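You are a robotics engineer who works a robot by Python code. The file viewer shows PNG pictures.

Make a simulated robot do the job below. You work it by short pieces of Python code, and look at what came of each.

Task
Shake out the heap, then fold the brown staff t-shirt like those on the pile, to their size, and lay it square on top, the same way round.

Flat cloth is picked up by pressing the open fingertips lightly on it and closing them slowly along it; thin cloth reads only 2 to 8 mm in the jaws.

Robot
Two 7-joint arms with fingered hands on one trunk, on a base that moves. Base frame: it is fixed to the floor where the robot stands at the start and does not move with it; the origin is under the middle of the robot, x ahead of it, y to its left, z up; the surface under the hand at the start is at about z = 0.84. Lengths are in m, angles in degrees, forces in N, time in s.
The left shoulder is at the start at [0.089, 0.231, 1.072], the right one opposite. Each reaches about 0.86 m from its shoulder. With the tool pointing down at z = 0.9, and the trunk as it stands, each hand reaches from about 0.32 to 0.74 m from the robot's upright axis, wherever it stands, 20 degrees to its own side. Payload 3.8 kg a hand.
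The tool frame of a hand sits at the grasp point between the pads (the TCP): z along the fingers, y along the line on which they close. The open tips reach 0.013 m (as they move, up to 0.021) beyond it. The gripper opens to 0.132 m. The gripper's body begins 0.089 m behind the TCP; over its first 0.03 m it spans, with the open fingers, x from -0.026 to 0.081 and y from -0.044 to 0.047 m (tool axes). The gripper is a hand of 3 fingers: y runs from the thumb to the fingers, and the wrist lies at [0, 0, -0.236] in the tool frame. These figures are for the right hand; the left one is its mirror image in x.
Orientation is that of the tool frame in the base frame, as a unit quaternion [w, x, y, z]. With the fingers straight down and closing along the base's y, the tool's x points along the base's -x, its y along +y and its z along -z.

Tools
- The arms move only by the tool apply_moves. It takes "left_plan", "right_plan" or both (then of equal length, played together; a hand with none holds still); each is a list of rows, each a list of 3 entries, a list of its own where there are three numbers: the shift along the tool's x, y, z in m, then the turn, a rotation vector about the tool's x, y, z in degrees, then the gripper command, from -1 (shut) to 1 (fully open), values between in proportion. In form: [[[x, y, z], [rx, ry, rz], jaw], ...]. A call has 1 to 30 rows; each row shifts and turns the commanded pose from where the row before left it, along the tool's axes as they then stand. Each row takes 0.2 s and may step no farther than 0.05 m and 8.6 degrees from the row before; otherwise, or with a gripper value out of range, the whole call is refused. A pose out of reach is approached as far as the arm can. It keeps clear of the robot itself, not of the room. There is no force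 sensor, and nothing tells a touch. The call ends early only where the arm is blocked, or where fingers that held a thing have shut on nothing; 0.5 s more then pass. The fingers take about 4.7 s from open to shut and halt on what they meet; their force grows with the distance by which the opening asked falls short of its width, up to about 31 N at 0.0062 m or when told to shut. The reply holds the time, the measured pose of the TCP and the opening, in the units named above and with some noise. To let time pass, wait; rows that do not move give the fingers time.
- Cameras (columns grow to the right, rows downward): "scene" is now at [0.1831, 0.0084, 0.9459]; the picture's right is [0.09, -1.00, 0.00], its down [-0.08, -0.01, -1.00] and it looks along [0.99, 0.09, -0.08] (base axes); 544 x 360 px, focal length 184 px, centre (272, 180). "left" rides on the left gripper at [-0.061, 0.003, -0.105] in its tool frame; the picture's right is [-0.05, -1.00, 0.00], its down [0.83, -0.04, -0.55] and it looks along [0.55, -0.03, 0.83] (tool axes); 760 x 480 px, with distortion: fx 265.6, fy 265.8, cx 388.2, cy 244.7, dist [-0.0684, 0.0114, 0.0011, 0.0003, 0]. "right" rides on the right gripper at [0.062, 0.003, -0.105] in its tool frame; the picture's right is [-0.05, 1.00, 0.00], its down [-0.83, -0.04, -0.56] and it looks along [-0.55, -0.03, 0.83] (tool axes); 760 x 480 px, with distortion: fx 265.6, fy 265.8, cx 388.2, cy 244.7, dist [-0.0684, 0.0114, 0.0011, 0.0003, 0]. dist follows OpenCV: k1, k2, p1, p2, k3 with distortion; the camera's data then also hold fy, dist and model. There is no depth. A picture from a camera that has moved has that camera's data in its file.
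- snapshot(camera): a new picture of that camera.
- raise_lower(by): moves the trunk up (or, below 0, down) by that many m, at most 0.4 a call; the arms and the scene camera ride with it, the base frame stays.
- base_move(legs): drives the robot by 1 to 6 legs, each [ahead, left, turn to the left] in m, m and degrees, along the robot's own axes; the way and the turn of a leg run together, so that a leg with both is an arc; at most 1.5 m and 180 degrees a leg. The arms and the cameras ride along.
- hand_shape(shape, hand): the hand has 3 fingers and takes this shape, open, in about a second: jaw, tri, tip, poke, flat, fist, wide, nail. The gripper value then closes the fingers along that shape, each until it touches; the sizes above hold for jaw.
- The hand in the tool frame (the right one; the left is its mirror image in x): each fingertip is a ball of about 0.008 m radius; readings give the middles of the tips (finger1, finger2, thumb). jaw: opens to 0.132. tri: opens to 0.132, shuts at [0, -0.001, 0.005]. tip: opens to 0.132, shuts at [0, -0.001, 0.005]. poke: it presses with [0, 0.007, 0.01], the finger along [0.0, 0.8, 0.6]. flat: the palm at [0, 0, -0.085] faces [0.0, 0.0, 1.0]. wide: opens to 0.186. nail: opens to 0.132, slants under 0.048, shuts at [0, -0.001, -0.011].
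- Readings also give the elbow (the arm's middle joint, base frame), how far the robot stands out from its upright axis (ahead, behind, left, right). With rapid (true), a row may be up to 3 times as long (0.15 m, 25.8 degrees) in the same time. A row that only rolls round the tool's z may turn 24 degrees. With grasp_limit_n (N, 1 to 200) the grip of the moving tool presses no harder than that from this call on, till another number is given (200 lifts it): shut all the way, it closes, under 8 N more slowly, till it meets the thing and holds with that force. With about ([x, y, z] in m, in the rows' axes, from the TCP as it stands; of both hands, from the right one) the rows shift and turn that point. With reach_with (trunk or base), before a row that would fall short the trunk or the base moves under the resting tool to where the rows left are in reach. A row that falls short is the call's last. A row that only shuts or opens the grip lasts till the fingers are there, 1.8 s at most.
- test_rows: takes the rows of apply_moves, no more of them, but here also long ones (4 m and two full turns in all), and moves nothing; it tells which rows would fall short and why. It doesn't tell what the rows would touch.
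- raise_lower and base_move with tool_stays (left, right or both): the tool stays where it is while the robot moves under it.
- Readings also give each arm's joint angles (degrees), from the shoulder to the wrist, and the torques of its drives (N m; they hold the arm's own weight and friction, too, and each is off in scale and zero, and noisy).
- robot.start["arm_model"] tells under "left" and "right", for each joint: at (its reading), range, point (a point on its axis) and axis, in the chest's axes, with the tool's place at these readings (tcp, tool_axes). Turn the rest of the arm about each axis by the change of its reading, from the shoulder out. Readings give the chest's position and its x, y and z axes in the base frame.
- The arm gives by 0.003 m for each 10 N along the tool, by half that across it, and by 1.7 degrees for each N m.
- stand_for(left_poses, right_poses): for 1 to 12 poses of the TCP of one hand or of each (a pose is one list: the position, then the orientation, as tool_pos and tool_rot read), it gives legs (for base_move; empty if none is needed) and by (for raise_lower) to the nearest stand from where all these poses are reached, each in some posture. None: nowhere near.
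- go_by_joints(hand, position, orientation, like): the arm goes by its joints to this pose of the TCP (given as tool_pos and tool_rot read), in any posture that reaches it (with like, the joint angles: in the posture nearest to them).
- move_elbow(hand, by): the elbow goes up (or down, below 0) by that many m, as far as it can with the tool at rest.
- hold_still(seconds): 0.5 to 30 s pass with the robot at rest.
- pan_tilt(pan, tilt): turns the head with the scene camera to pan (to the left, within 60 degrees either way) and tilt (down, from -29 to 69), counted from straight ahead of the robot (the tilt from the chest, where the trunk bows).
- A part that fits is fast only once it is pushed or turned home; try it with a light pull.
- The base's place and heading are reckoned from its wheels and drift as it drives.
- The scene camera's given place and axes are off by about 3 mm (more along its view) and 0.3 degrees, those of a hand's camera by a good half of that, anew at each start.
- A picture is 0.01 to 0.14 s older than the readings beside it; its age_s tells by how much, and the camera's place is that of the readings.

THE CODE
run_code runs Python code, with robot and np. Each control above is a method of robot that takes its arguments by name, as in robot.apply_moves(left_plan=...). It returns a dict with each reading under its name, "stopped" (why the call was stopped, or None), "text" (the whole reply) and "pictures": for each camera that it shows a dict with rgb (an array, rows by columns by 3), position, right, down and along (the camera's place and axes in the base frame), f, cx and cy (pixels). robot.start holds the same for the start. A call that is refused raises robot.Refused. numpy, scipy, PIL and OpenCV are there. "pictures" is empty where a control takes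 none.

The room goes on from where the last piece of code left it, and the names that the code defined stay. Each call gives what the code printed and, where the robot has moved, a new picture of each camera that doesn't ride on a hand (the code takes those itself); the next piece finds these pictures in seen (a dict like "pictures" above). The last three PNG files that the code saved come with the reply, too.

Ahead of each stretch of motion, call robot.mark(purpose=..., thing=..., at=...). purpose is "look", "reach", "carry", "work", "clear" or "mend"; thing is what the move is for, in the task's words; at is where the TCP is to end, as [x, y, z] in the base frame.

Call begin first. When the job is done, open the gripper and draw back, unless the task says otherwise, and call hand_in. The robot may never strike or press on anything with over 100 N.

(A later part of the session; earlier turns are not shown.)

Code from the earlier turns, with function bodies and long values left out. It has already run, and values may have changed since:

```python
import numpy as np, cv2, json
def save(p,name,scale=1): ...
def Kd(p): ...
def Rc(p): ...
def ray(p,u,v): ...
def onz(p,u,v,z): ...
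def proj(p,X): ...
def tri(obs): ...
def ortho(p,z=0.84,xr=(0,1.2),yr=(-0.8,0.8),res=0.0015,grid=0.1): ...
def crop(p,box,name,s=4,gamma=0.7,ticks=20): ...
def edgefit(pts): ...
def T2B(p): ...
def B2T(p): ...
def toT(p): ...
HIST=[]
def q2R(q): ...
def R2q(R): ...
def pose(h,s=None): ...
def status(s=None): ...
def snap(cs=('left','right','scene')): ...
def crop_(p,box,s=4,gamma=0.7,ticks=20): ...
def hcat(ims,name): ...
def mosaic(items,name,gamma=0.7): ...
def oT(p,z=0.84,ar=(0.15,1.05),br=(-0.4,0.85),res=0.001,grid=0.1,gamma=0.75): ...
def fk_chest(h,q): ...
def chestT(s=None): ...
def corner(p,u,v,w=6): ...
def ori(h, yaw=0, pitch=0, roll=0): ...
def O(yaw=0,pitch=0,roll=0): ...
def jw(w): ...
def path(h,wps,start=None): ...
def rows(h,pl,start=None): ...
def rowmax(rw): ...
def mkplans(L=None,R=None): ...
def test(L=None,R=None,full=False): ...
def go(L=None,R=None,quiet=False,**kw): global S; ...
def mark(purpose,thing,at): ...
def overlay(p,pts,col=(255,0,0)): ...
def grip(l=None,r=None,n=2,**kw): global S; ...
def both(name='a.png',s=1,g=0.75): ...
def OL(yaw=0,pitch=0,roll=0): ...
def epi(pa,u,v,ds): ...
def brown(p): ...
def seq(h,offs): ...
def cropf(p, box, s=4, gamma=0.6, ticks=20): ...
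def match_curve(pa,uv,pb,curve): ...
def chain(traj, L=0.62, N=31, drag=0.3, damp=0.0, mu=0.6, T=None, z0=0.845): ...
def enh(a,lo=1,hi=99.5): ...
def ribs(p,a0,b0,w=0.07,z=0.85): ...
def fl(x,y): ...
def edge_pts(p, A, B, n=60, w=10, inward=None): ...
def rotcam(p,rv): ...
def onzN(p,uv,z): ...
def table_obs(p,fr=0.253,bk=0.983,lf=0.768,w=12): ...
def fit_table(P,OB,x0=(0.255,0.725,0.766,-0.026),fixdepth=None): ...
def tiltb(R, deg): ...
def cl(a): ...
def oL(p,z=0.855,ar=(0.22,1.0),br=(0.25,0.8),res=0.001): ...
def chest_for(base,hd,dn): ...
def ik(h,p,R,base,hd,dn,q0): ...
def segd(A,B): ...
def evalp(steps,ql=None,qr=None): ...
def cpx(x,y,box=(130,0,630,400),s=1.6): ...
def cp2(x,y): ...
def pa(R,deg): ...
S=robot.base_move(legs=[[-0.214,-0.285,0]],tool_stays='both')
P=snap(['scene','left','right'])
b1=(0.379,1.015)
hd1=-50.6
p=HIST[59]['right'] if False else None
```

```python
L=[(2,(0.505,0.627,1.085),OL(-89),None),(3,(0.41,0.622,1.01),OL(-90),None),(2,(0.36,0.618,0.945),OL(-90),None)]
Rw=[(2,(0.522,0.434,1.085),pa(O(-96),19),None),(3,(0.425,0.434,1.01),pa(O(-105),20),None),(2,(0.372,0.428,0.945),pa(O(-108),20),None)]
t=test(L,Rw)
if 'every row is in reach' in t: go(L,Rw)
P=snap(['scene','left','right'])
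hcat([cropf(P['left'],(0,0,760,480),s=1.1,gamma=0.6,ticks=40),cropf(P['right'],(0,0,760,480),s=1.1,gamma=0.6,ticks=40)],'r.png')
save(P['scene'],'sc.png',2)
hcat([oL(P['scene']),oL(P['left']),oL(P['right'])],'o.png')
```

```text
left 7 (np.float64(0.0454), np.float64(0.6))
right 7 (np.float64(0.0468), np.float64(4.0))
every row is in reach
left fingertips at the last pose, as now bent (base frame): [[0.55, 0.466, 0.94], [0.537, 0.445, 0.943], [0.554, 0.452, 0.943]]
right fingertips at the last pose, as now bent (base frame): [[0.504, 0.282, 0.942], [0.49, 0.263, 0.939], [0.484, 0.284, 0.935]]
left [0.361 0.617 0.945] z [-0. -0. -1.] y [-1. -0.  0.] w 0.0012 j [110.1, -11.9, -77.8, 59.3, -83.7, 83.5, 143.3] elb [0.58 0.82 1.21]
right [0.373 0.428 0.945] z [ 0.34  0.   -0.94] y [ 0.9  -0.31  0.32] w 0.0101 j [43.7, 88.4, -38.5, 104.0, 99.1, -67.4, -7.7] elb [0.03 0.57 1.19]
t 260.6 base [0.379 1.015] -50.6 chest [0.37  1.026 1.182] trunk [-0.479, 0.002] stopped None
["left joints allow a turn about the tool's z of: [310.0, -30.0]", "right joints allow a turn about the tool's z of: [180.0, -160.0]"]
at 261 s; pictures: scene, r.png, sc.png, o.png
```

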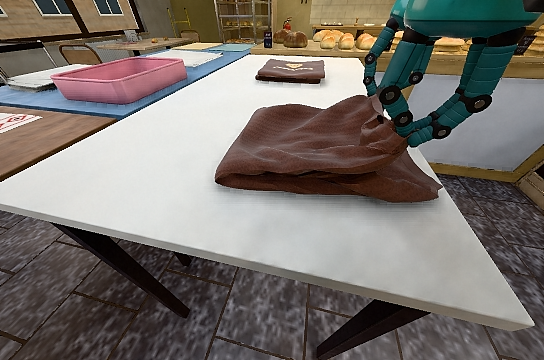

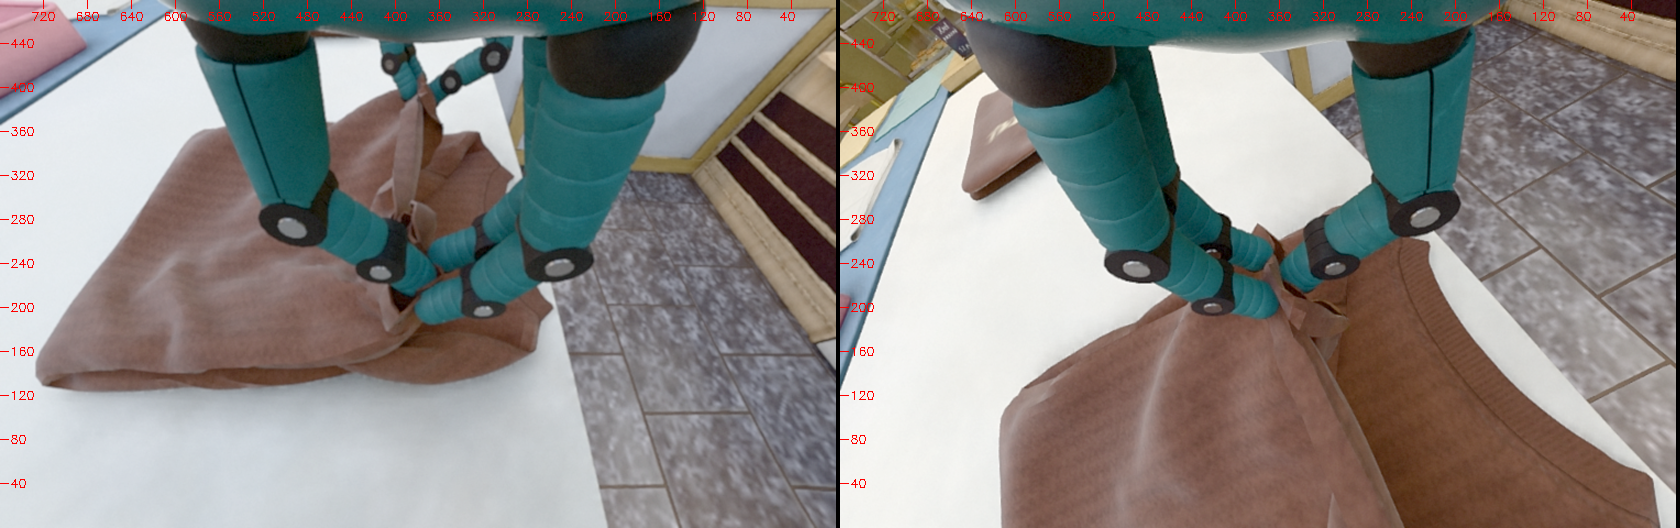

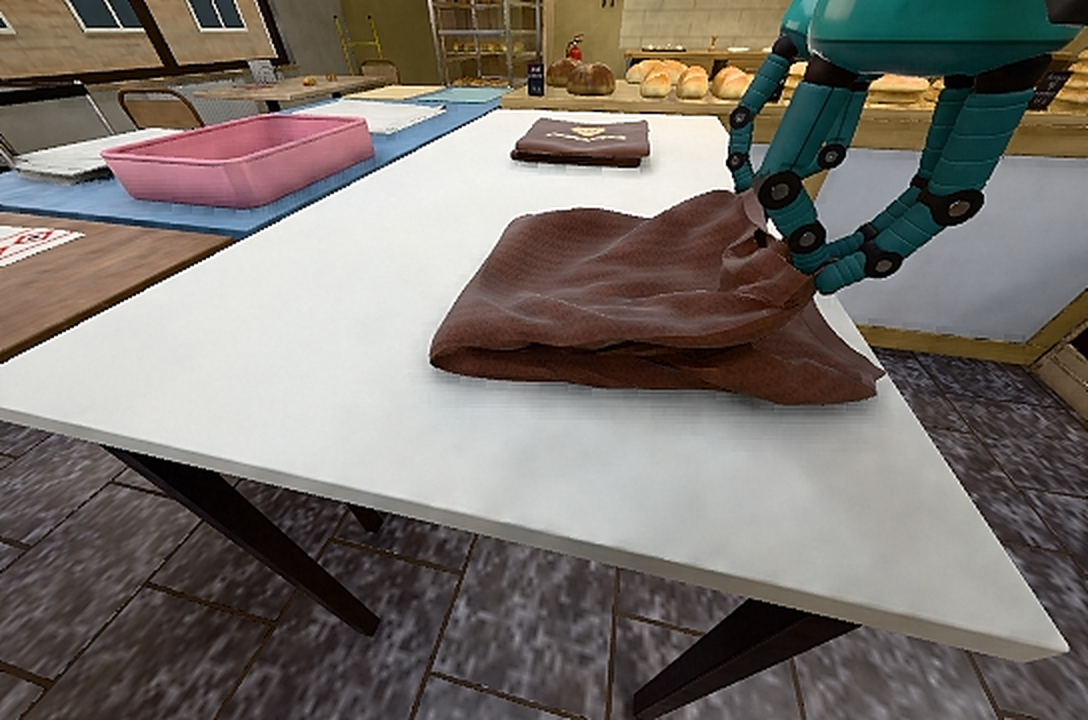

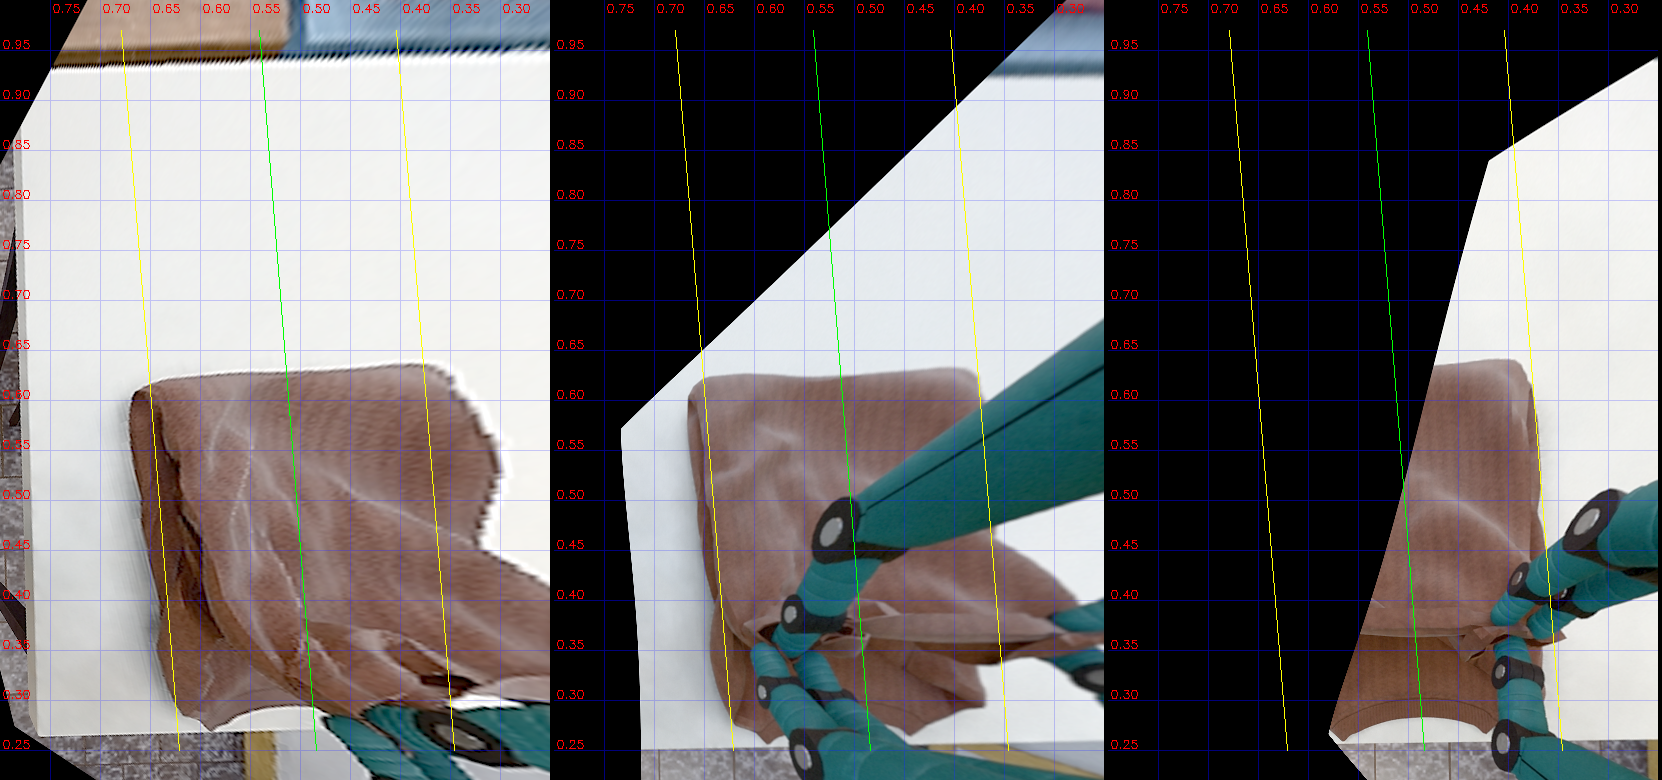

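```python
L=[(1,(0.335,0.617,0.92),OL(-90),None),(2,(0.314,0.616,0.882),OL(-90),None)]
Rw=[(1,(0.348,0.420,0.92),pa(O(-104),20),None),(2,(0.328,0.410,0.884),pa(O(-96),20),None)]
t=test(L,Rw)
if 'every row is in reach' in t: go(L,Rw)
P=snap(['scene','left','right'])
hcat([cropf(P['left'],(0,0,760,480),s=1.1,gamma=0.6,ticks=40),cropf(P['right'],(0,0,760,480),s=1.1,gamma=0.6,ticks=40)],'r.png')
save(P['scene'],'sc.png',2)
hcat([oL(P['scene'],ar=(0.22,0.7)),oL(P['left'],ar=(0.22,0.7)),oL(P['right'],ar=(0.22,0.7))],'o.png')
```

```text
left 3 (np.float64(0.0364), np.float64(0.2))
right 3 (np.float64(0.0359), np.float64(4.0))
every row is in reach
left fingertips at the last pose, as now bent (base frame): [[0.506, 0.482, 0.877], [0.493, 0.461, 0.88], [0.509, 0.468, 0.88]]
right fingertips at the last pose, as now bent (base frame): [[0.453, 0.282, 0.881], [0.443, 0.26, 0.879], [0.433, 0.278, 0.874]]
left [0.315 0.616 0.883] z [ 0. -0. -1.] y [-1. -0. -0.] w 0.0012 j [114.9, -23.7, -91.3, 45.8, -71.5, 73.1, 139.6] elb [0.51 0.82 1.2 ]
right [0.329 0.41  0.884] z [ 0.34 -0.01 -0.94] y [ 0.93 -0.11  0.34] w 0.0101 j [34.0, 89.4, -38.7, 99.7, 100.1, -59.2, -28.9] elb [0.02 0.58 1.18]
t 265.6 base [0.379 1.015] -50.6 chest [0.371 1.025 1.182] trunk [-0.479, 0.002] stopped None
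["left joints allow a turn about the tool's z of: [310.0, -30.0]", "right joints allow a turn about the tool's z of: [200.0, -140.0]"]
at 266 s; pictures: scene, r.png, sc.png, o.png
```

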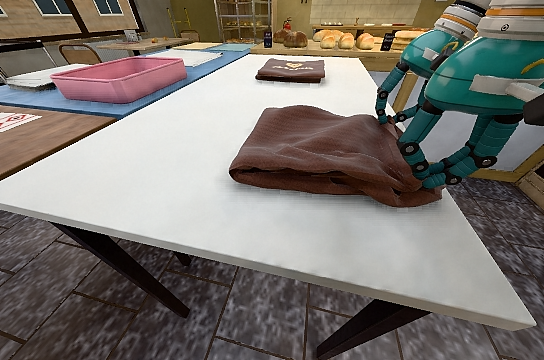

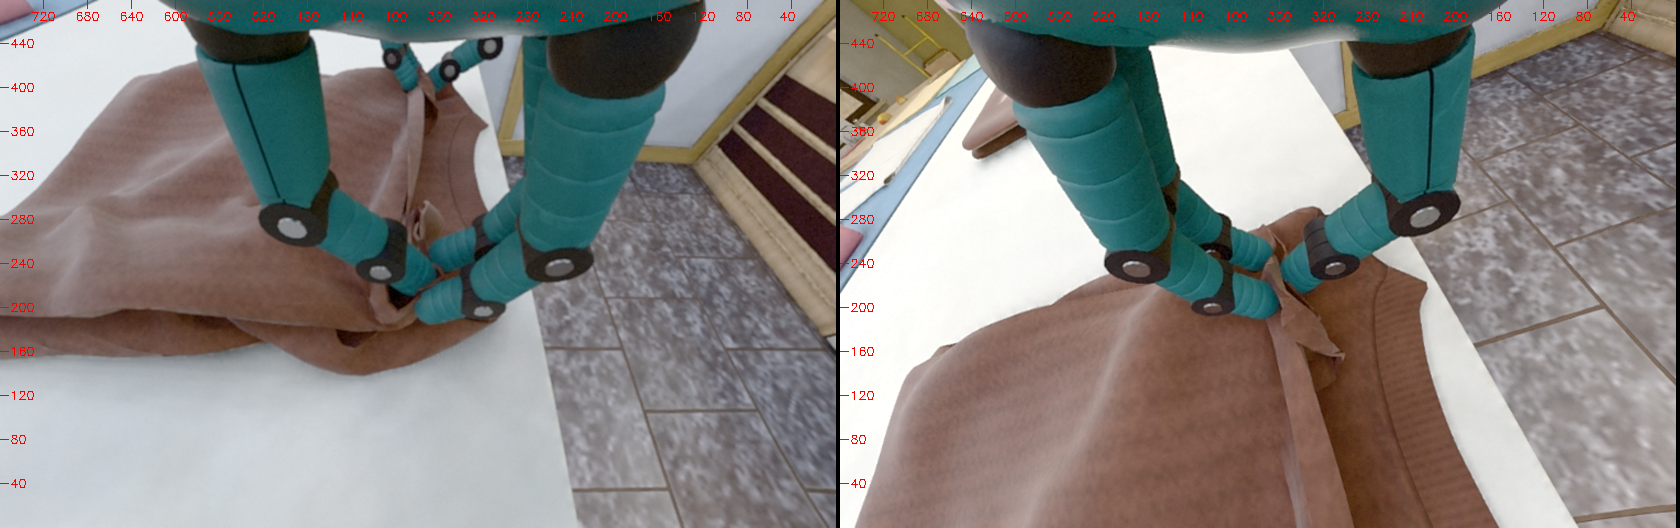

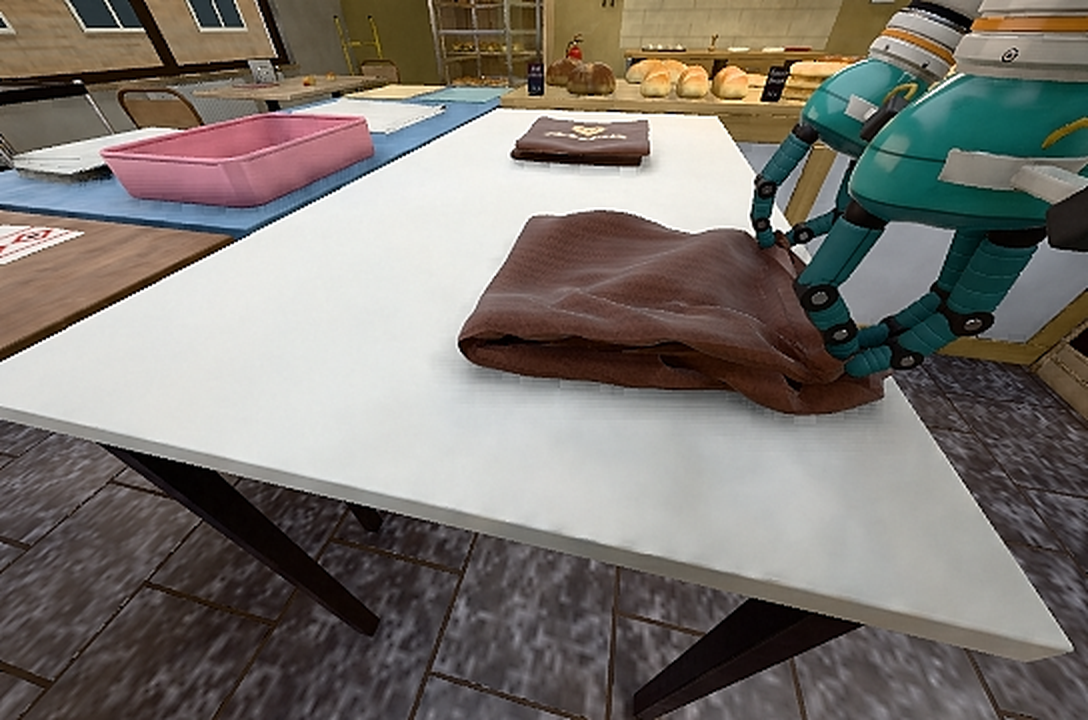

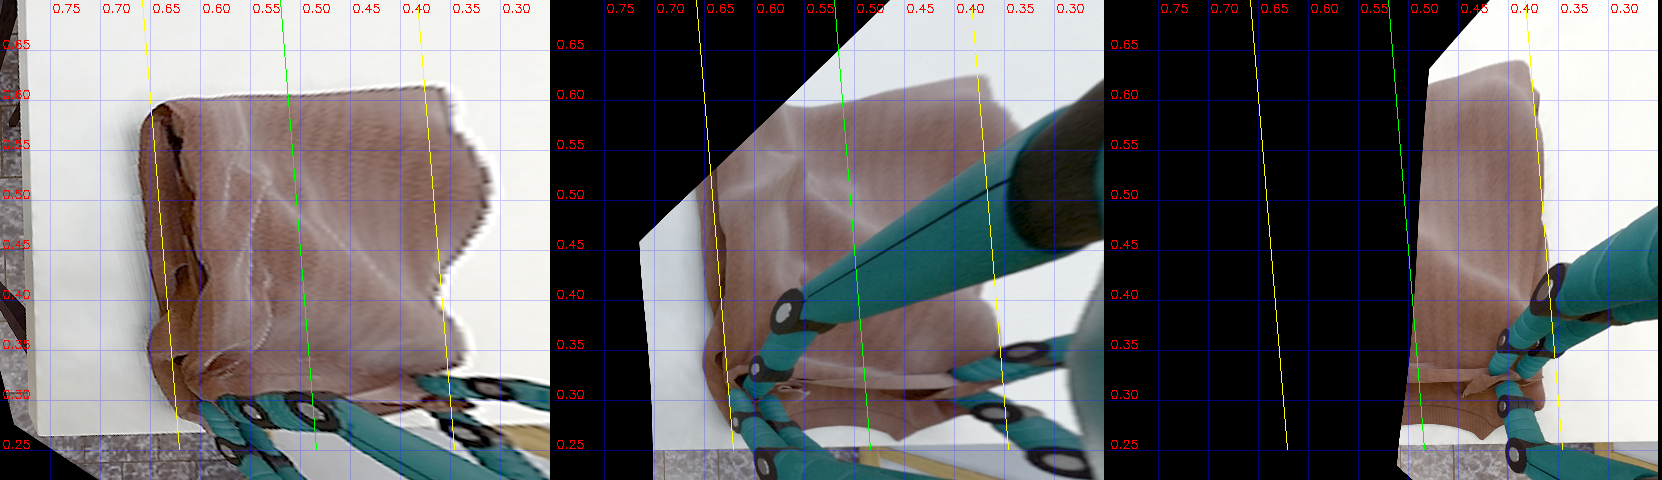

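```python
mark('clear','brown staff t-shirt (hem)',(0.33,0.51,0.98))
grip(jw(0.028),jw(0.034),1)
L=[(2,(0.32,0.618,0.93),pa(OL(-90),-5),None),(2,(0.345,0.62,0.99),pa(OL(-90),-5),None)]
Rw=[(2,(0.312,0.410,0.93),pa(O(-94),14),None),(2,(0.33,0.405,0.99),pa(O(-90),4),None)]
t=test(L,Rw)
if 'every row is in reach' in t: go(L,Rw)
P=snap(['scene','left','right'])
hcat([cropf(P['left'],(0,0,760,480),s=1.1,gamma=0.6,ticks=40),cropf(P['right'],(0,0,760,480),s=1.1,gamma=0.6,ticks=40)],'r.png')
save(P['scene'],'sc.png',2)
hcat([oL(P['scene'],ar=(0.22,0.7)),oL(P['left'],ar=(0.22,0.7)),oL(P['right'],ar=(0.22,0.7))],'o.png')
```

```text
left [0.315 0.616 0.883] z [ 0. -0. -1.] y [-1. -0. -0.] w 0.0281 j [114.8, -23.5, -91.2, 46.2, -71.6, 73.1, 139.7] elb [0.52 0.82 1.2 ]
right [0.329 0.41  0.884] z [ 0.34 -0.01 -0.94] y [ 0.93 -0.11  0.34] w 0.0339 j [34.0, 89.4, -38.7, 99.7, 100.0, -59.2, -28.9] elb [0.02 0.58 1.18]
t 267.6 base [0.379 1.015] -50.6 chest [0.37  1.025 1.182] trunk [-0.479, 0.002] stopped None
left 4 (np.float64(0.0355), np.float64(2.5))
right 4 (np.float64(0.0348), np.float64(5.4))
every row is in reach
left fingertips at the last pose, as now bent (base frame): [[0.524, 0.479, 0.987], [0.515, 0.457, 0.986], [0.562, 0.452, 0.984]]
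right fingertips at the last pose, as now bent (base frame): [[0.473, 0.268, 0.987], [0.464, 0.246, 0.987], [0.436, 0.269, 0.988]]
left [0.345 0.62  0.99 ] z [-0.09  0.   -1.  ] y [-1.    0.01  0.09] w 0.0277 j [120.9, -7.9, -82.6, 61.1, -66.9, 76.7, 140.8] elb [0.58 0.82 1.27]
right [0.33  0.405 0.991] z [ 0.07  0.   -1.  ] y [1.   0.   0.07] w 0.0339 j [54.7, 86.0, -38.9, 97.3, 94.7, -91.3, -25.6] elb [0.06 0.56 1.2 ]
t 269.2 base [0.379 1.015] -50.7 chest [0.37  1.025 1.182] trunk [-0.479, 0.002] stopped None
["left joints allow a turn about the tool's z of: [310.0, -30.0]", "right joints allow a turn about the tool's z of: [190.0, -140.0]"]
at 270 s; pictures: scene, r.png, sc.png, o.png
```

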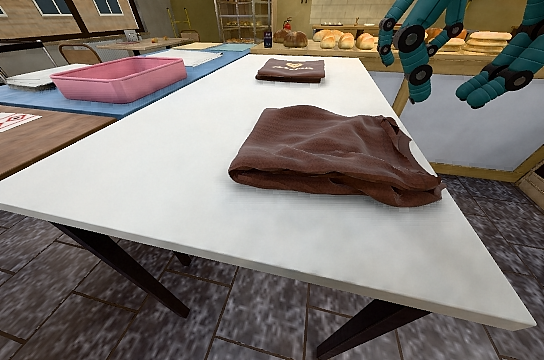

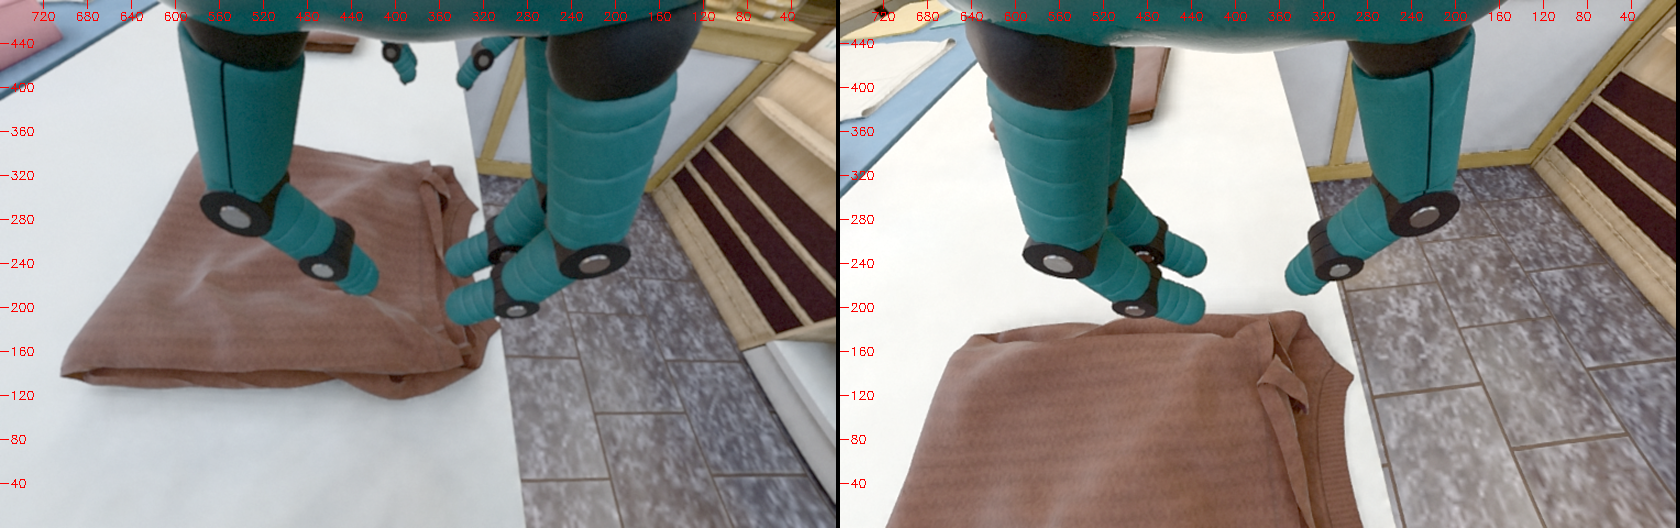

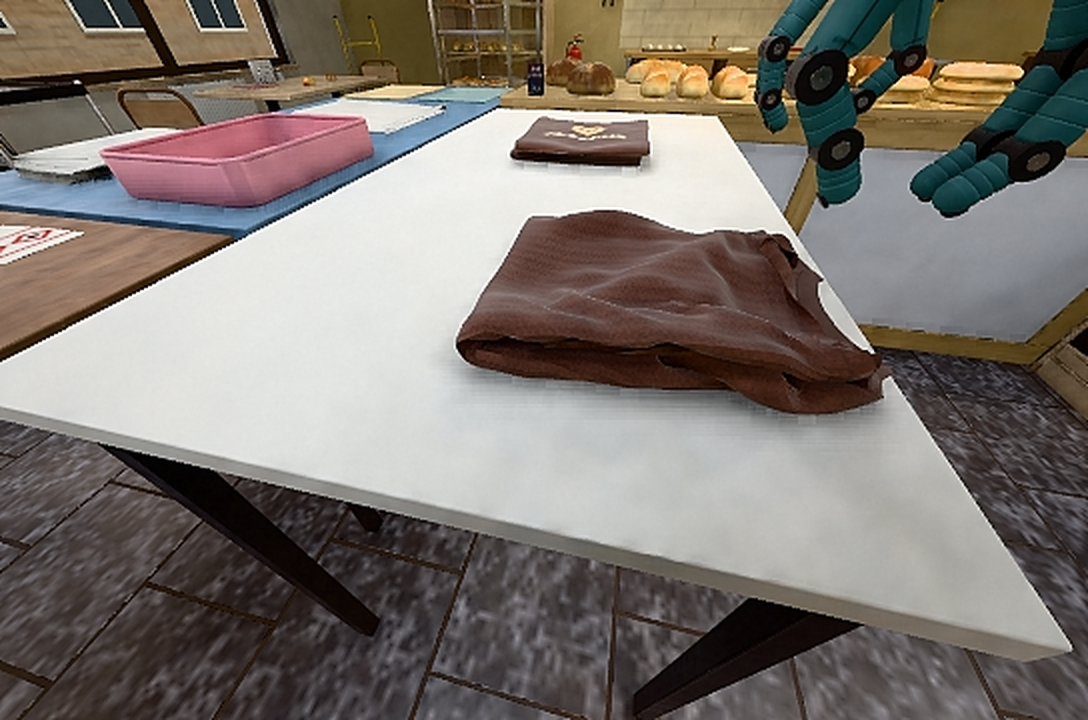

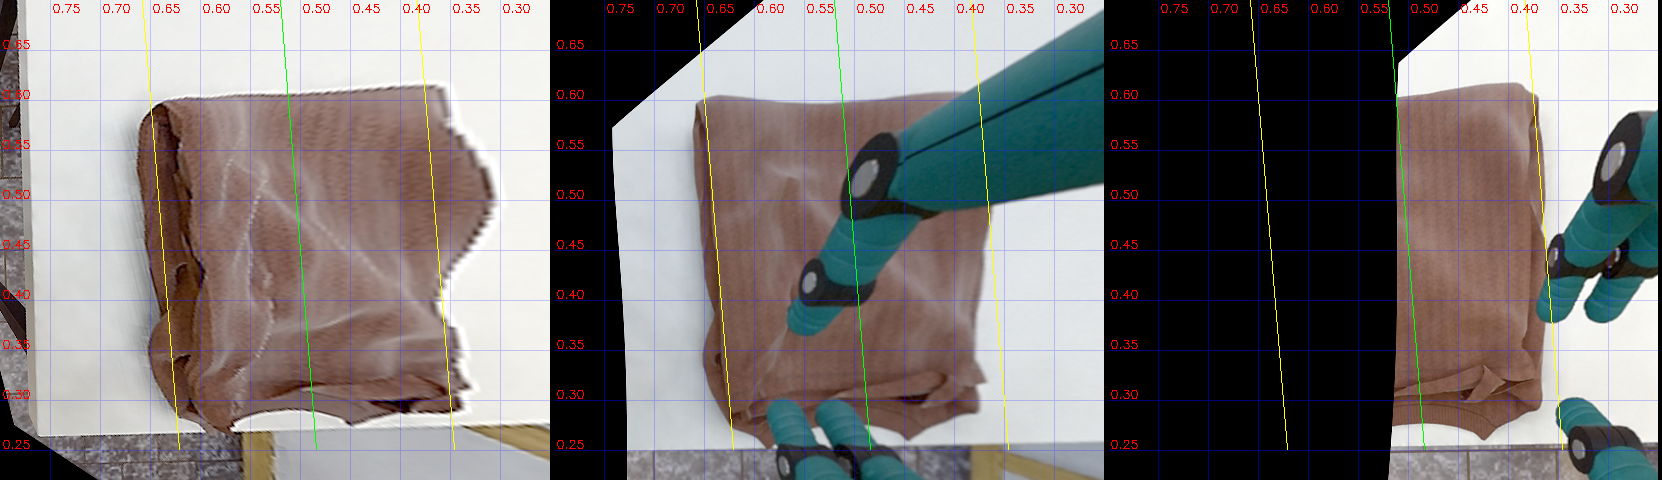

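```python
Pk=P
hcat([oT(HIST[59]['right'],z=0.03,ar=(0.1,1.1),br=(0.4,1.5),res=0.002),oT(HIST[63]['left'],z=0.03,ar=(0.1,1.1),br=(0.4,1.5),res=0.002),oT(P['scene'],z=0.0,ar=(-0.5,1.1),br=(-0.4,1.2),res=0.0032)],'o.png')
hcat([cropf(P['left'],(280,90,460,360),s=3.3,gamma=0.55,ticks=20),cropf(P['right'],(270,0,450,270),s=3.3,gamma=0.55,ticks=20)],'r.png')
print(S['stands out'])
```

```text
[0.49, 0.28, 0.32, 0.6]
at 270 s; pictures: o.png, r.png
```

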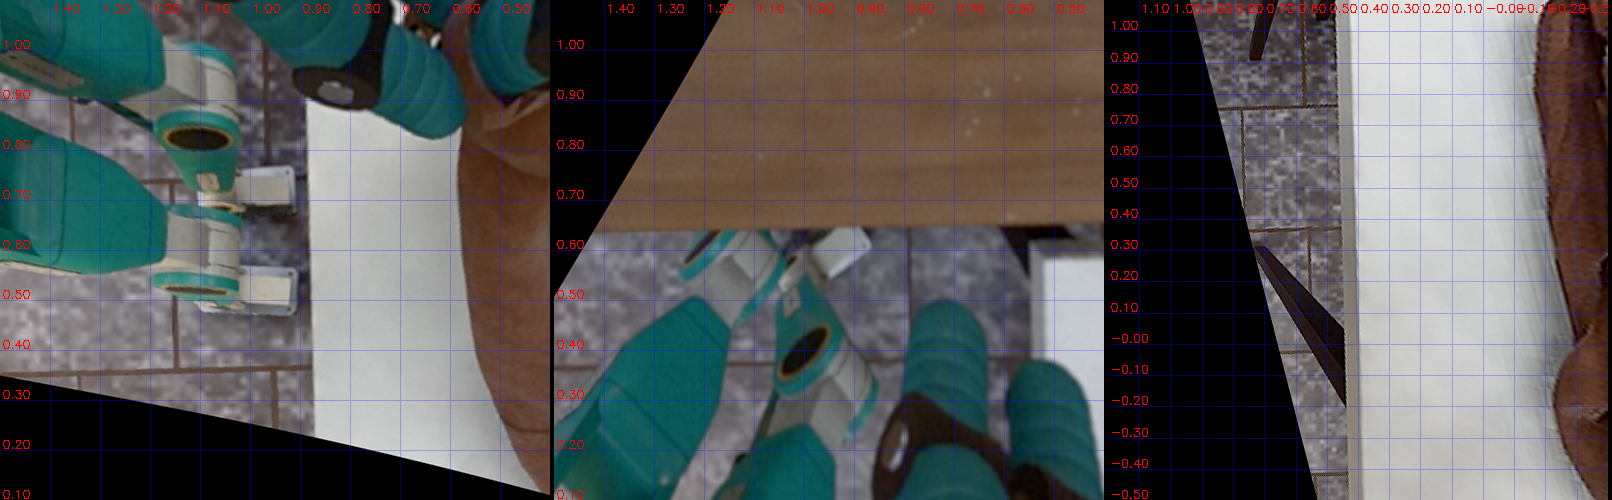

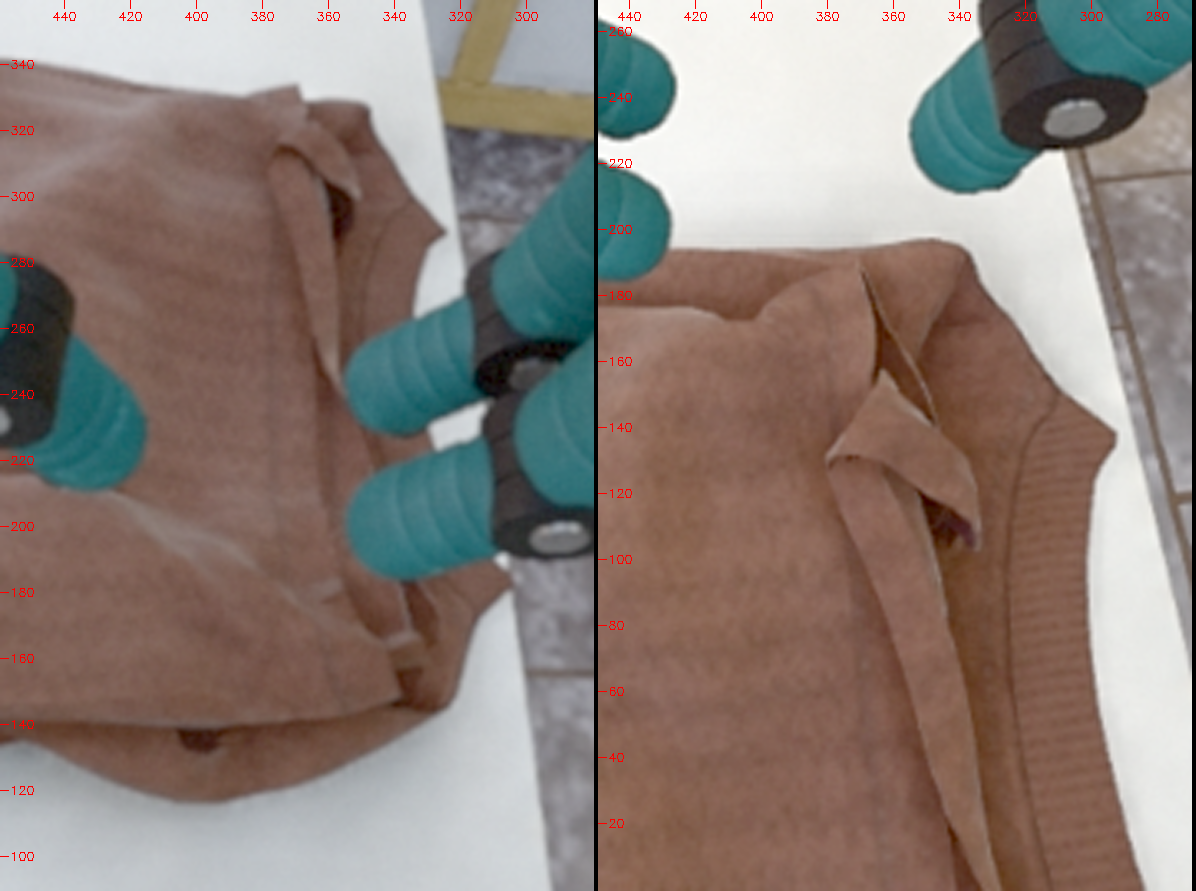

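```python
import itertools,time
def score(b0,hd,dn,tf,pl,a0=0.0,verbose=False):
    ql=np.array([125,50,-90,70,-65,95,0.]); qr=np.array([120,40,-90,70,115,-100,70.])
    worst=0; out=[]
    for b,z,t in ((0.0,1.2,0),(-0.14,1.06,tf*0.6),(-0.275,0.9,tf)):
        Rl=pa(tiltb(OL(-180),-t),pl); Rr=pa(tiltb(O(-180),-t),pl*0.5)
        ql,el,al,PL=ik('left',(0.695,b,z),Rl,(a0,b0),hd,dn,ql); qr,er,ar,PR=ik('right',(0.48,b,z),Rr,(a0,b0),hd,dn,qr)
        d=segd(np.vstack([PL[3],PL[5],(0.695,b,z)]),np.vstack([PR[3],PR[5],(0.48,b,z)]))
        out.append((round(el+3*al),round(er+3*ar),int(ql[3]),int(qr[3]),round(d,2)))
        if verbose: print(np.round(ql).astype(int),np.round(qr).astype(int),round(el),round(er),round(d,2),np.round(PR[3],2),np.round(PL[3],2))
        worst=max(worst,el+3*al,er+3*ar)
    return worst,out
t0=time.time()
res=[]
for b0,hd,dn,tf,pl in itertools.product((0.0,-0.1,-0.18),(-10,-25,-40),(0,0.07,0.127),(20,),(0,15)):
    w,o=score(b0,hd,dn,tf,pl)
    res.append((w,b0,hd,dn,tf,pl,o))
for r in sorted(res,key=lambda r:r[0])[:25]: print(round(r[0],1),r[1:])
print(time.time()-t0)
hcat([oT(Pk['left'],z=0.0,ar=(-1.0,0.6),br=(-1.0,1.2),res=0.003),oT(Pk['right'],z=0.0,ar=(-1.0,0.6),br=(-1.0,1.2),res=0.003)],'o.png')
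```

```text
35.6 (0.0, -40, 0.07, 20, 15, [(0, 36, 67, 10, np.float64(0.16)), (0, 0, 58, 55, np.float64(0.15)), (32, 0, 10, 58, np.float64(0.13))])
38.1 (-0.1, -25, 0.07, 20, 15, [(0, 38, 57, 10, np.float64(0.13)), (0, 0, 56, 71, np.float64(0.14)), (26, 0, 10, 86, np.float64(0.12))])
41.7 (-0.18, -10, 0.07, 20, 15, [(0, 42, 31, 10, np.float64(0.07)), (0, 0, 41, 79, np.float64(0.1)), (36, 0, 10, 102, np.float64(0.1))])
51.8 (0.0, -40, 0.127, 20, 15, [(4, 52, 62, 15, np.float64(0.16)), (0, 0, 62, 55, np.float64(0.15)), (9, 0, 11, 68, np.float64(0.13))])
55.1 (-0.18, -10, 0.127, 20, 15, [(0, 55, 22, 10, np.float64(0.06)), (0, 0, 47, 79, np.float64(0.11)), (14, 0, 11, 108, np.float64(0.1))])
55.5 (-0.1, -40, 0, 20, 15, [(0, 55, 77, 17, np.float64(0.17)), (0, 0, 71, 43, np.float64(0.15)), (10, 0, 11, 46, np.float64(0.12))])
56.8 (-0.1, -10, 0.127, 20, 15, [(5, 16, 11, 15, np.float64(0.05)), (3, 0, 11, 89, np.float64(0.08)), (57, 0, 10, 110, np.float64(0.11))])
61.6 (-0.1, -25, 0.07, 20, 0, [(5, 59, 14, 10, np.float64(0.06)), (4, 0, 11, 59, np.float64(0.09)), (62, 0, 10, 76, np.float64(0.13))])
62.6 (0.0, -25, 0.127, 20, 15, [(0, 16, 39, 16, np.float64(0.12)), (0, 0, 23, 78, np.float64(0.12)), (63, 0, 10, 89, np.float64(0.13))])
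63.6 (-0.18, -25, 0, 20, 15, [(0, 64, 62, 12, np.float64(0.14)), (0, 0, 61, 55, np.float64(0.13)), (19, 0, 10, 71, np.float64(0.11))])
65.0 (0.0, -40, 0.07, 20, 0, [(0, 59, 40, 10, np.float64(0.14)), (0, 0, 24, 37, np.float64(0.13)), (65, 0, 10, 42, np.float64(0.15))])
67.1 (-0.1, -40, 0.07, 20, 15, [(0, 67, 74, 10, np.float64(0.16)), (0, 0, 78, 48, np.float64(0.16)), (0, 0, 47, 64, np.float64(0.16))])
68.5 (0.0, -40, 0, 20, 15, [(0, 25, 69, 10, np.float64(0.16)), (0, 27, 47, 5, np.float64(0.12)), (68, 9, 10, 5, np.float64(0.13))])
70.4 (-0.18, -10, 0, 20, 15, [(0, 35, 29, 10, np.float64(0.07)), (1, 0, 12, 75, np.float64(0.06)), (70, 0, 10, 90, np.float64(0.11))])
71.1 (-0.1, -25, 0, 20, 15, [(0, 29, 58, 10, np.float64(0.13)), (0, 58, 43, 5, np.float64(0.07)), (61, 71, 10, 5, np.float64(0.08))])
73.2 (-0.18, -10, 0.127, 20, 0, [(47, 73, 11, 10, np.float64(0.04)), (21, 0, 10, 71, np.float64(0.06)), (54, 0, 10, 101, np.float64(0.11))])
73.7 (-0.18, -25, 0.07, 20, 15, [(0, 74, 60, 10, np.float64(0.13)), (0, 0, 70, 60, np.float64(0.14)), (0, 0, 40, 84, np.float64(0.14))])
73.9 (-0.1, -25, 0.127, 20, 0, [(17, 74, 25, 11, np.float64(0.08)), (0, 0, 24, 59, np.float64(0.1)), (40, 0, 10, 84, np.float64(0.13))])
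74.3 (-0.18, -10, 0.07, 20, 0, [(41, 61, 10, 10, np.float64(0.04)), (29, 0, 10, 70, np.float64(0.07)), (74, 0, 10, 94, np.float64(0.12))])
74.8 (0.0, -40, 0.127, 20, 0, [(29, 75, 30, 13, np.float64(0.11)), (0, 16, 34, 5, np.float64(0.13)), (43, 40, 10, 5, np.float64(0.12))])
77.5 (-0.1, -10, 0.07, 20, 15, [(0, 2, 15, 11, np.float64(0.05)), (11, 0, 11, 89, np.float64(0.08)), (77, 0, 10, 103, np.float64(0.12))])
78.2 (-0.1, -40, 0, 20, 0, [(0, 78, 53, 15, np.float64(0.16)), (0, 4, 47, 11, np.float64(0.15)), (45, 0, 10, 19, np.float64(0.13))])
84.3 (-0.18, -25, 0, 20, 0, [(0, 84, 20, 10, np.float64(0.07)), (0, 15, 23, 5, np.float64(0.08)), (57, 46, 10, 5, np.float64(0.09))])
84.7 (0.0, -25, 0.07, 20, 15, [(0, 1, 45, 12, np.float64(0.11)), (5, 0, 11, 77, np.float64(0.1)), (85, 0, 10, 81, np.float64(0.13))])
87.6 (-0.1, -40, 0.127, 20, 15, [(47, 88, 75, 22, np.float64(0.15)), (0, 0, 80, 46, np.float64(0.16)), (0, 0, 61, 72, np.float64(0.16))])
33.432618141174316
at 270 s; pictures: o.png
```

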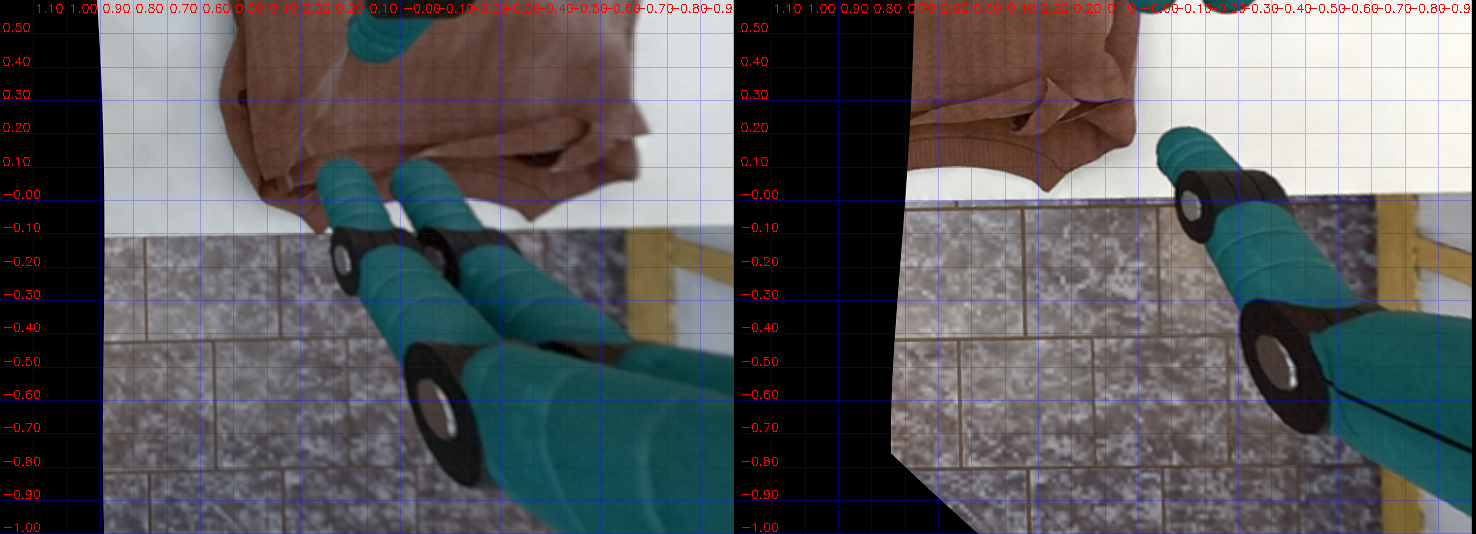

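```python
def score2(b0,hd,dn,tl,tr,pl,pr,a0=0.0,verbose=False):
    ql=np.array([125,50,-90,70,-65,95,0.]); qr=np.array([120,40,-90,70,115,-100,70.])
    worst=0; out=[]; mg=999
    for i,(b,z) in enumerate(((0.0,1.19),(-0.14,1.06),(-0.275,0.9))):
        Rl=pa(tiltb(OL(-180),-tl[i]),pl); Rr=pa(tiltb(O(-180),-tr[i]),pr)
        ql,el,al,PL=ik('left',(0.695,b,z),Rl,(a0,b0),hd,dn,ql); qr,er,ar,PR=ik('right',(0.48,b,z),Rr,(a0,b0),hd,dn,qr)
        d=segd(np.vstack([PL[3],PL[5],(0.695,b,z)]),np.vstack([PR[3],PR[5],(0.48,b,z)]))
        out.append((round(el+3*al),round(er+3*ar),int(ql[3]),int(qr[3]),float(round(d,2))))
        if verbose: print(np.round(ql).astype(int),np.round(qr).astype(int),round(el),round(er),round(d,2),np.round(PR[3],2),np.round(PL[3],2))
        worst=max(worst,el+3*al,er+3*ar); mg=min(mg,ql[3],qr[3])
    return worst-mg*0.1,out
res=[]
for b0,hd,dn,pl in itertools.product((0.0,-0.08,-0.15),(-28,-38,-48),(0,0.05,0.1),(8,16)):
    w,o=score2(b0,hd,dn,(5,10,15),(22,25,25),pl,8)
    res.append((w,b0,hd,dn,pl,o))
for r in sorted(res,key=lambda r:r[0])[:16]: print(round(r[0],1),r[1:])
r=sorted(res,key=lambda r:r[0])[0]
score2(r[1],r[2],r[3],(5,10,15),(22,25,25),r[4],8,verbose=True)
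```

```text
-0.5 (-0.08, -28, 0.1, 16, [(0, 1, 60, 12, 0.14), (0, 0, 62, 74, 0.17), (0, 0, 16, 85, 0.15)])
10.3 (0.0, -38, 0.1, 16, [(0, 6, 65, 11, 0.16), (0, 0, 61, 62, 0.18), (11, 0, 11, 66, 0.15)])
12.0 (-0.15, -28, 0, 16, [(0, 13, 68, 11, 0.15), (0, 0, 64, 63, 0.17), (10, 0, 11, 68, 0.14)])
12.2 (-0.08, -38, 0, 16, [(0, 12, 75, 11, 0.17), (0, 0, 68, 52, 0.18), (13, 0, 11, 47, 0.15)])
14.8 (-0.08, -38, 0.05, 8, [(0, 16, 63, 11, 0.17), (0, 0, 62, 58, 0.2), (6, 0, 11, 62, 0.16)])
14.8 (-0.08, -38, 0.05, 16, [(0, 16, 75, 11, 0.17), (0, 0, 73, 58, 0.18), (0, 0, 37, 62, 0.17)])
15.2 (-0.15, -28, 0.05, 8, [(0, 16, 54, 11, 0.14), (0, 0, 58, 67, 0.18), (4, 0, 11, 78, 0.15)])
15.2 (-0.15, -28, 0.05, 16, [(0, 16, 67, 11, 0.15), (0, 0, 71, 67, 0.17), (0, 0, 39, 78, 0.16)])
17.7 (-0.08, -28, 0.1, 8, [(0, 1, 45, 12, 0.13), (0, 0, 49, 74, 0.18), (19, 0, 10, 85, 0.16)])
20.2 (-0.08, -28, 0.05, 16, [(0, 0, 63, 29, 0.15), (0, 0, 58, 72, 0.17), (21, 0, 10, 77, 0.14)])
20.8 (0.0, -48, 0.05, 8, [(0, 22, 67, 10, 0.19), (0, 0, 61, 39, 0.2), (17, 0, 11, 25, 0.17)])
20.8 (0.0, -48, 0.05, 16, [(0, 22, 78, 10, 0.18), (0, 0, 72, 39, 0.18), (0, 0, 17, 25, 0.16)])
23.4 (-0.08, -38, 0.1, 8, [(0, 24, 59, 10, 0.15), (0, 0, 66, 60, 0.19), (0, 0, 39, 72, 0.19)])
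23.4 (-0.08, -38, 0.1, 16, [(0, 24, 71, 10, 0.16), (0, 0, 76, 60, 0.18), (0, 0, 53, 72, 0.17)])
23.5 (-0.15, -28, 0.1, 8, [(0, 25, 50, 10, 0.13), (0, 0, 62, 69, 0.18), (0, 0, 40, 86, 0.18)])
23.5 (-0.15, -28, 0.1, 16, [(0, 25, 64, 10, 0.14), (0, 0, 74, 69, 0.17), (0, 0, 55, 86, 0.17)])
[150  73 -99  61 -81 107 -46] [158  -5 -64  13 121 -98 125] 0 0 0.14 [ 0.21 -0.2   1.26] [0.44 0.16 1.28]
[ 139   56 -102   63  -80   96  -29] [130  29 -68  75 115 -79 138] 0 0 0.17 [ 0.24 -0.44  1.2 ] [0.46 0.06 1.24]
[ 121   18 -100   16  -85   91  -37] [111  43 -73  86 108 -70 125] 0 0 0.15 [ 0.2  -0.54  1.1 ] [ 0.42 -0.12  1.11]
at 270 s; pictures: none, as the robot has not moved
```

```python
def basepose():
    x,y,h=S['robot x, y, heading']; p=B2T(np.array([x,y,0.])); return p[0],p[1],h+20.5
def legs_to(wps):
    x,y,h=basepose(); out=[]
    for (x1,y1,h1) in wps:
        dth=np.radians(h1-h); m=np.radians((h+h1)/2); k=1 if abs(dth)<1e-6 else (dth/2)/np.sin(dth/2)
        dx,dy=x1-x,y1-y
        out.append([float(round(k*(dx*np.cos(m)+dy*np.sin(m)),3)),float(round(k*(-dx*np.sin(m)+dy*np.cos(m)),3)),float(round(h1-h,1))])
        x,y,h=x1,y1,h1
    return out
print(basepose())
lg=legs_to([(0.26,1.115,-46),(-0.04,0.99,-24),(-0.07,0.50,-1.5)]); print(lg)
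mark('reach','brown staff t-shirt (folded, collar end)',(0.31,0.5,0.86))
S=robot.base_move(legs=lg); status()
S=robot.pan_tilt(pan=-10,tilt=40)
P=snap(['scene','left','right'])
save(P['scene'],'sc.png',2)
hcat([oT(P[c],z=0.84,ar=(0.15,1.05),br=(-0.5,0.85),res=0.002) for c in ('scene','left','right')],'o.png')
```

```text
(np.float64(0.37886001314834555), np.float64(1.0146341313188885), -50.7)
[[-0.154, -0.022, 4.7], [-0.175, -0.276, 22.0], [0.079, -0.488, 22.5]]
left [0.203 0.212 0.99 ] z [-0.06 -0.06 -1.  ] y [-0.66 -0.75  0.09] w 0.0277 j [120.8, -7.9, -82.7, 61.2, -66.9, 76.6, 141.0] elb [0.2  0.52 1.26]
right [0.356 0.059 0.99 ] z [ 0.05  0.06 -1.  ] y [0.65 0.76 0.07] w 0.0343 j [54.6, 86.0, -38.8, 97.4, 94.7, -91.1, -25.6] elb [ 0.06 -0.05  1.2 ]
t 278.3 base [-0.069  0.496] -1.5 chest [-0.086  0.496  1.182] trunk [-0.479, 0.002] stopped None
at 279 s; pictures: scene, sc.png
```

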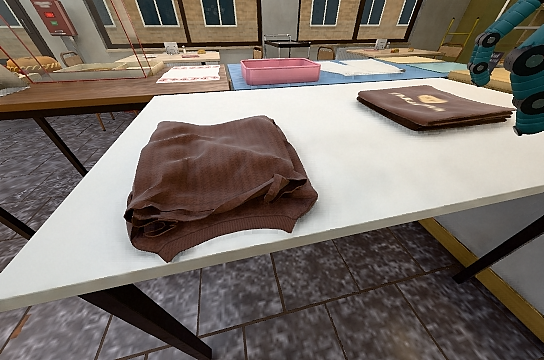

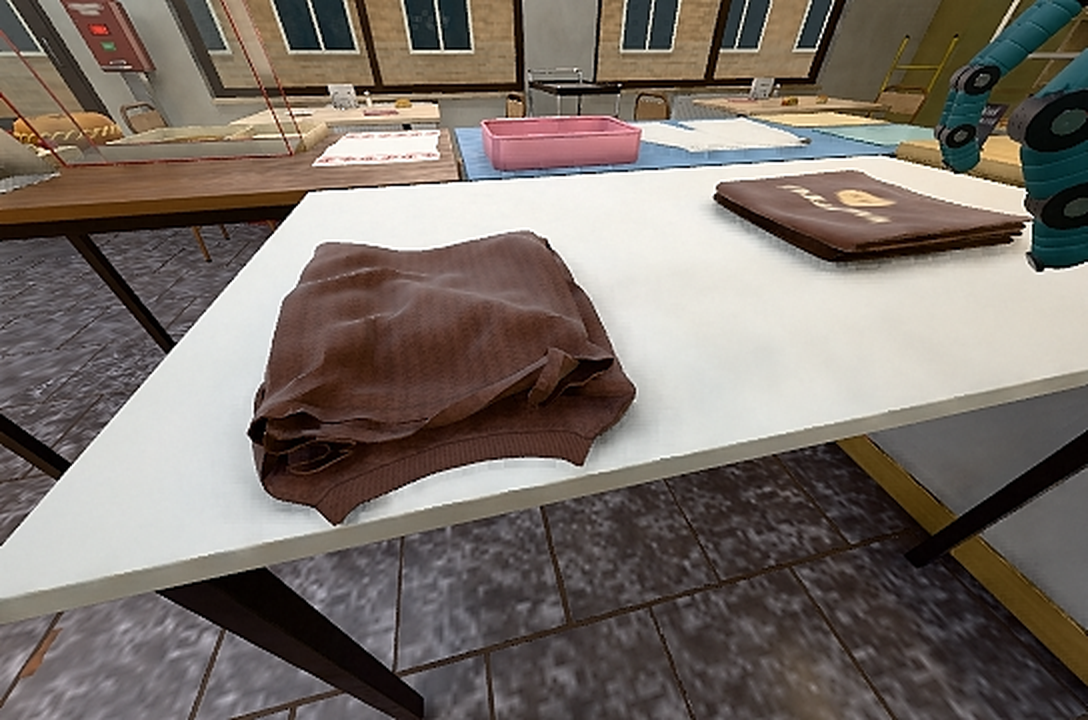

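```python
hcat([oT(P[c],z=0.84,ar=(0.15,1.05),br=(-0.5,0.85),res=0.0017) for c in ('scene','right')],'o2.png')
hcat([crop_(P['scene'],(110,100,330,280),s=6)],'c.png')
hcat([cropf(P['left'],(0,0,760,480),s=1.1,gamma=0.6,ticks=40),cropf(P['right'],(0,0,760,480),s=1.1,gamma=0.6,ticks=40)],'r.png')
```

```text
at 279 s; pictures: o2.png, c.png, r.png
```

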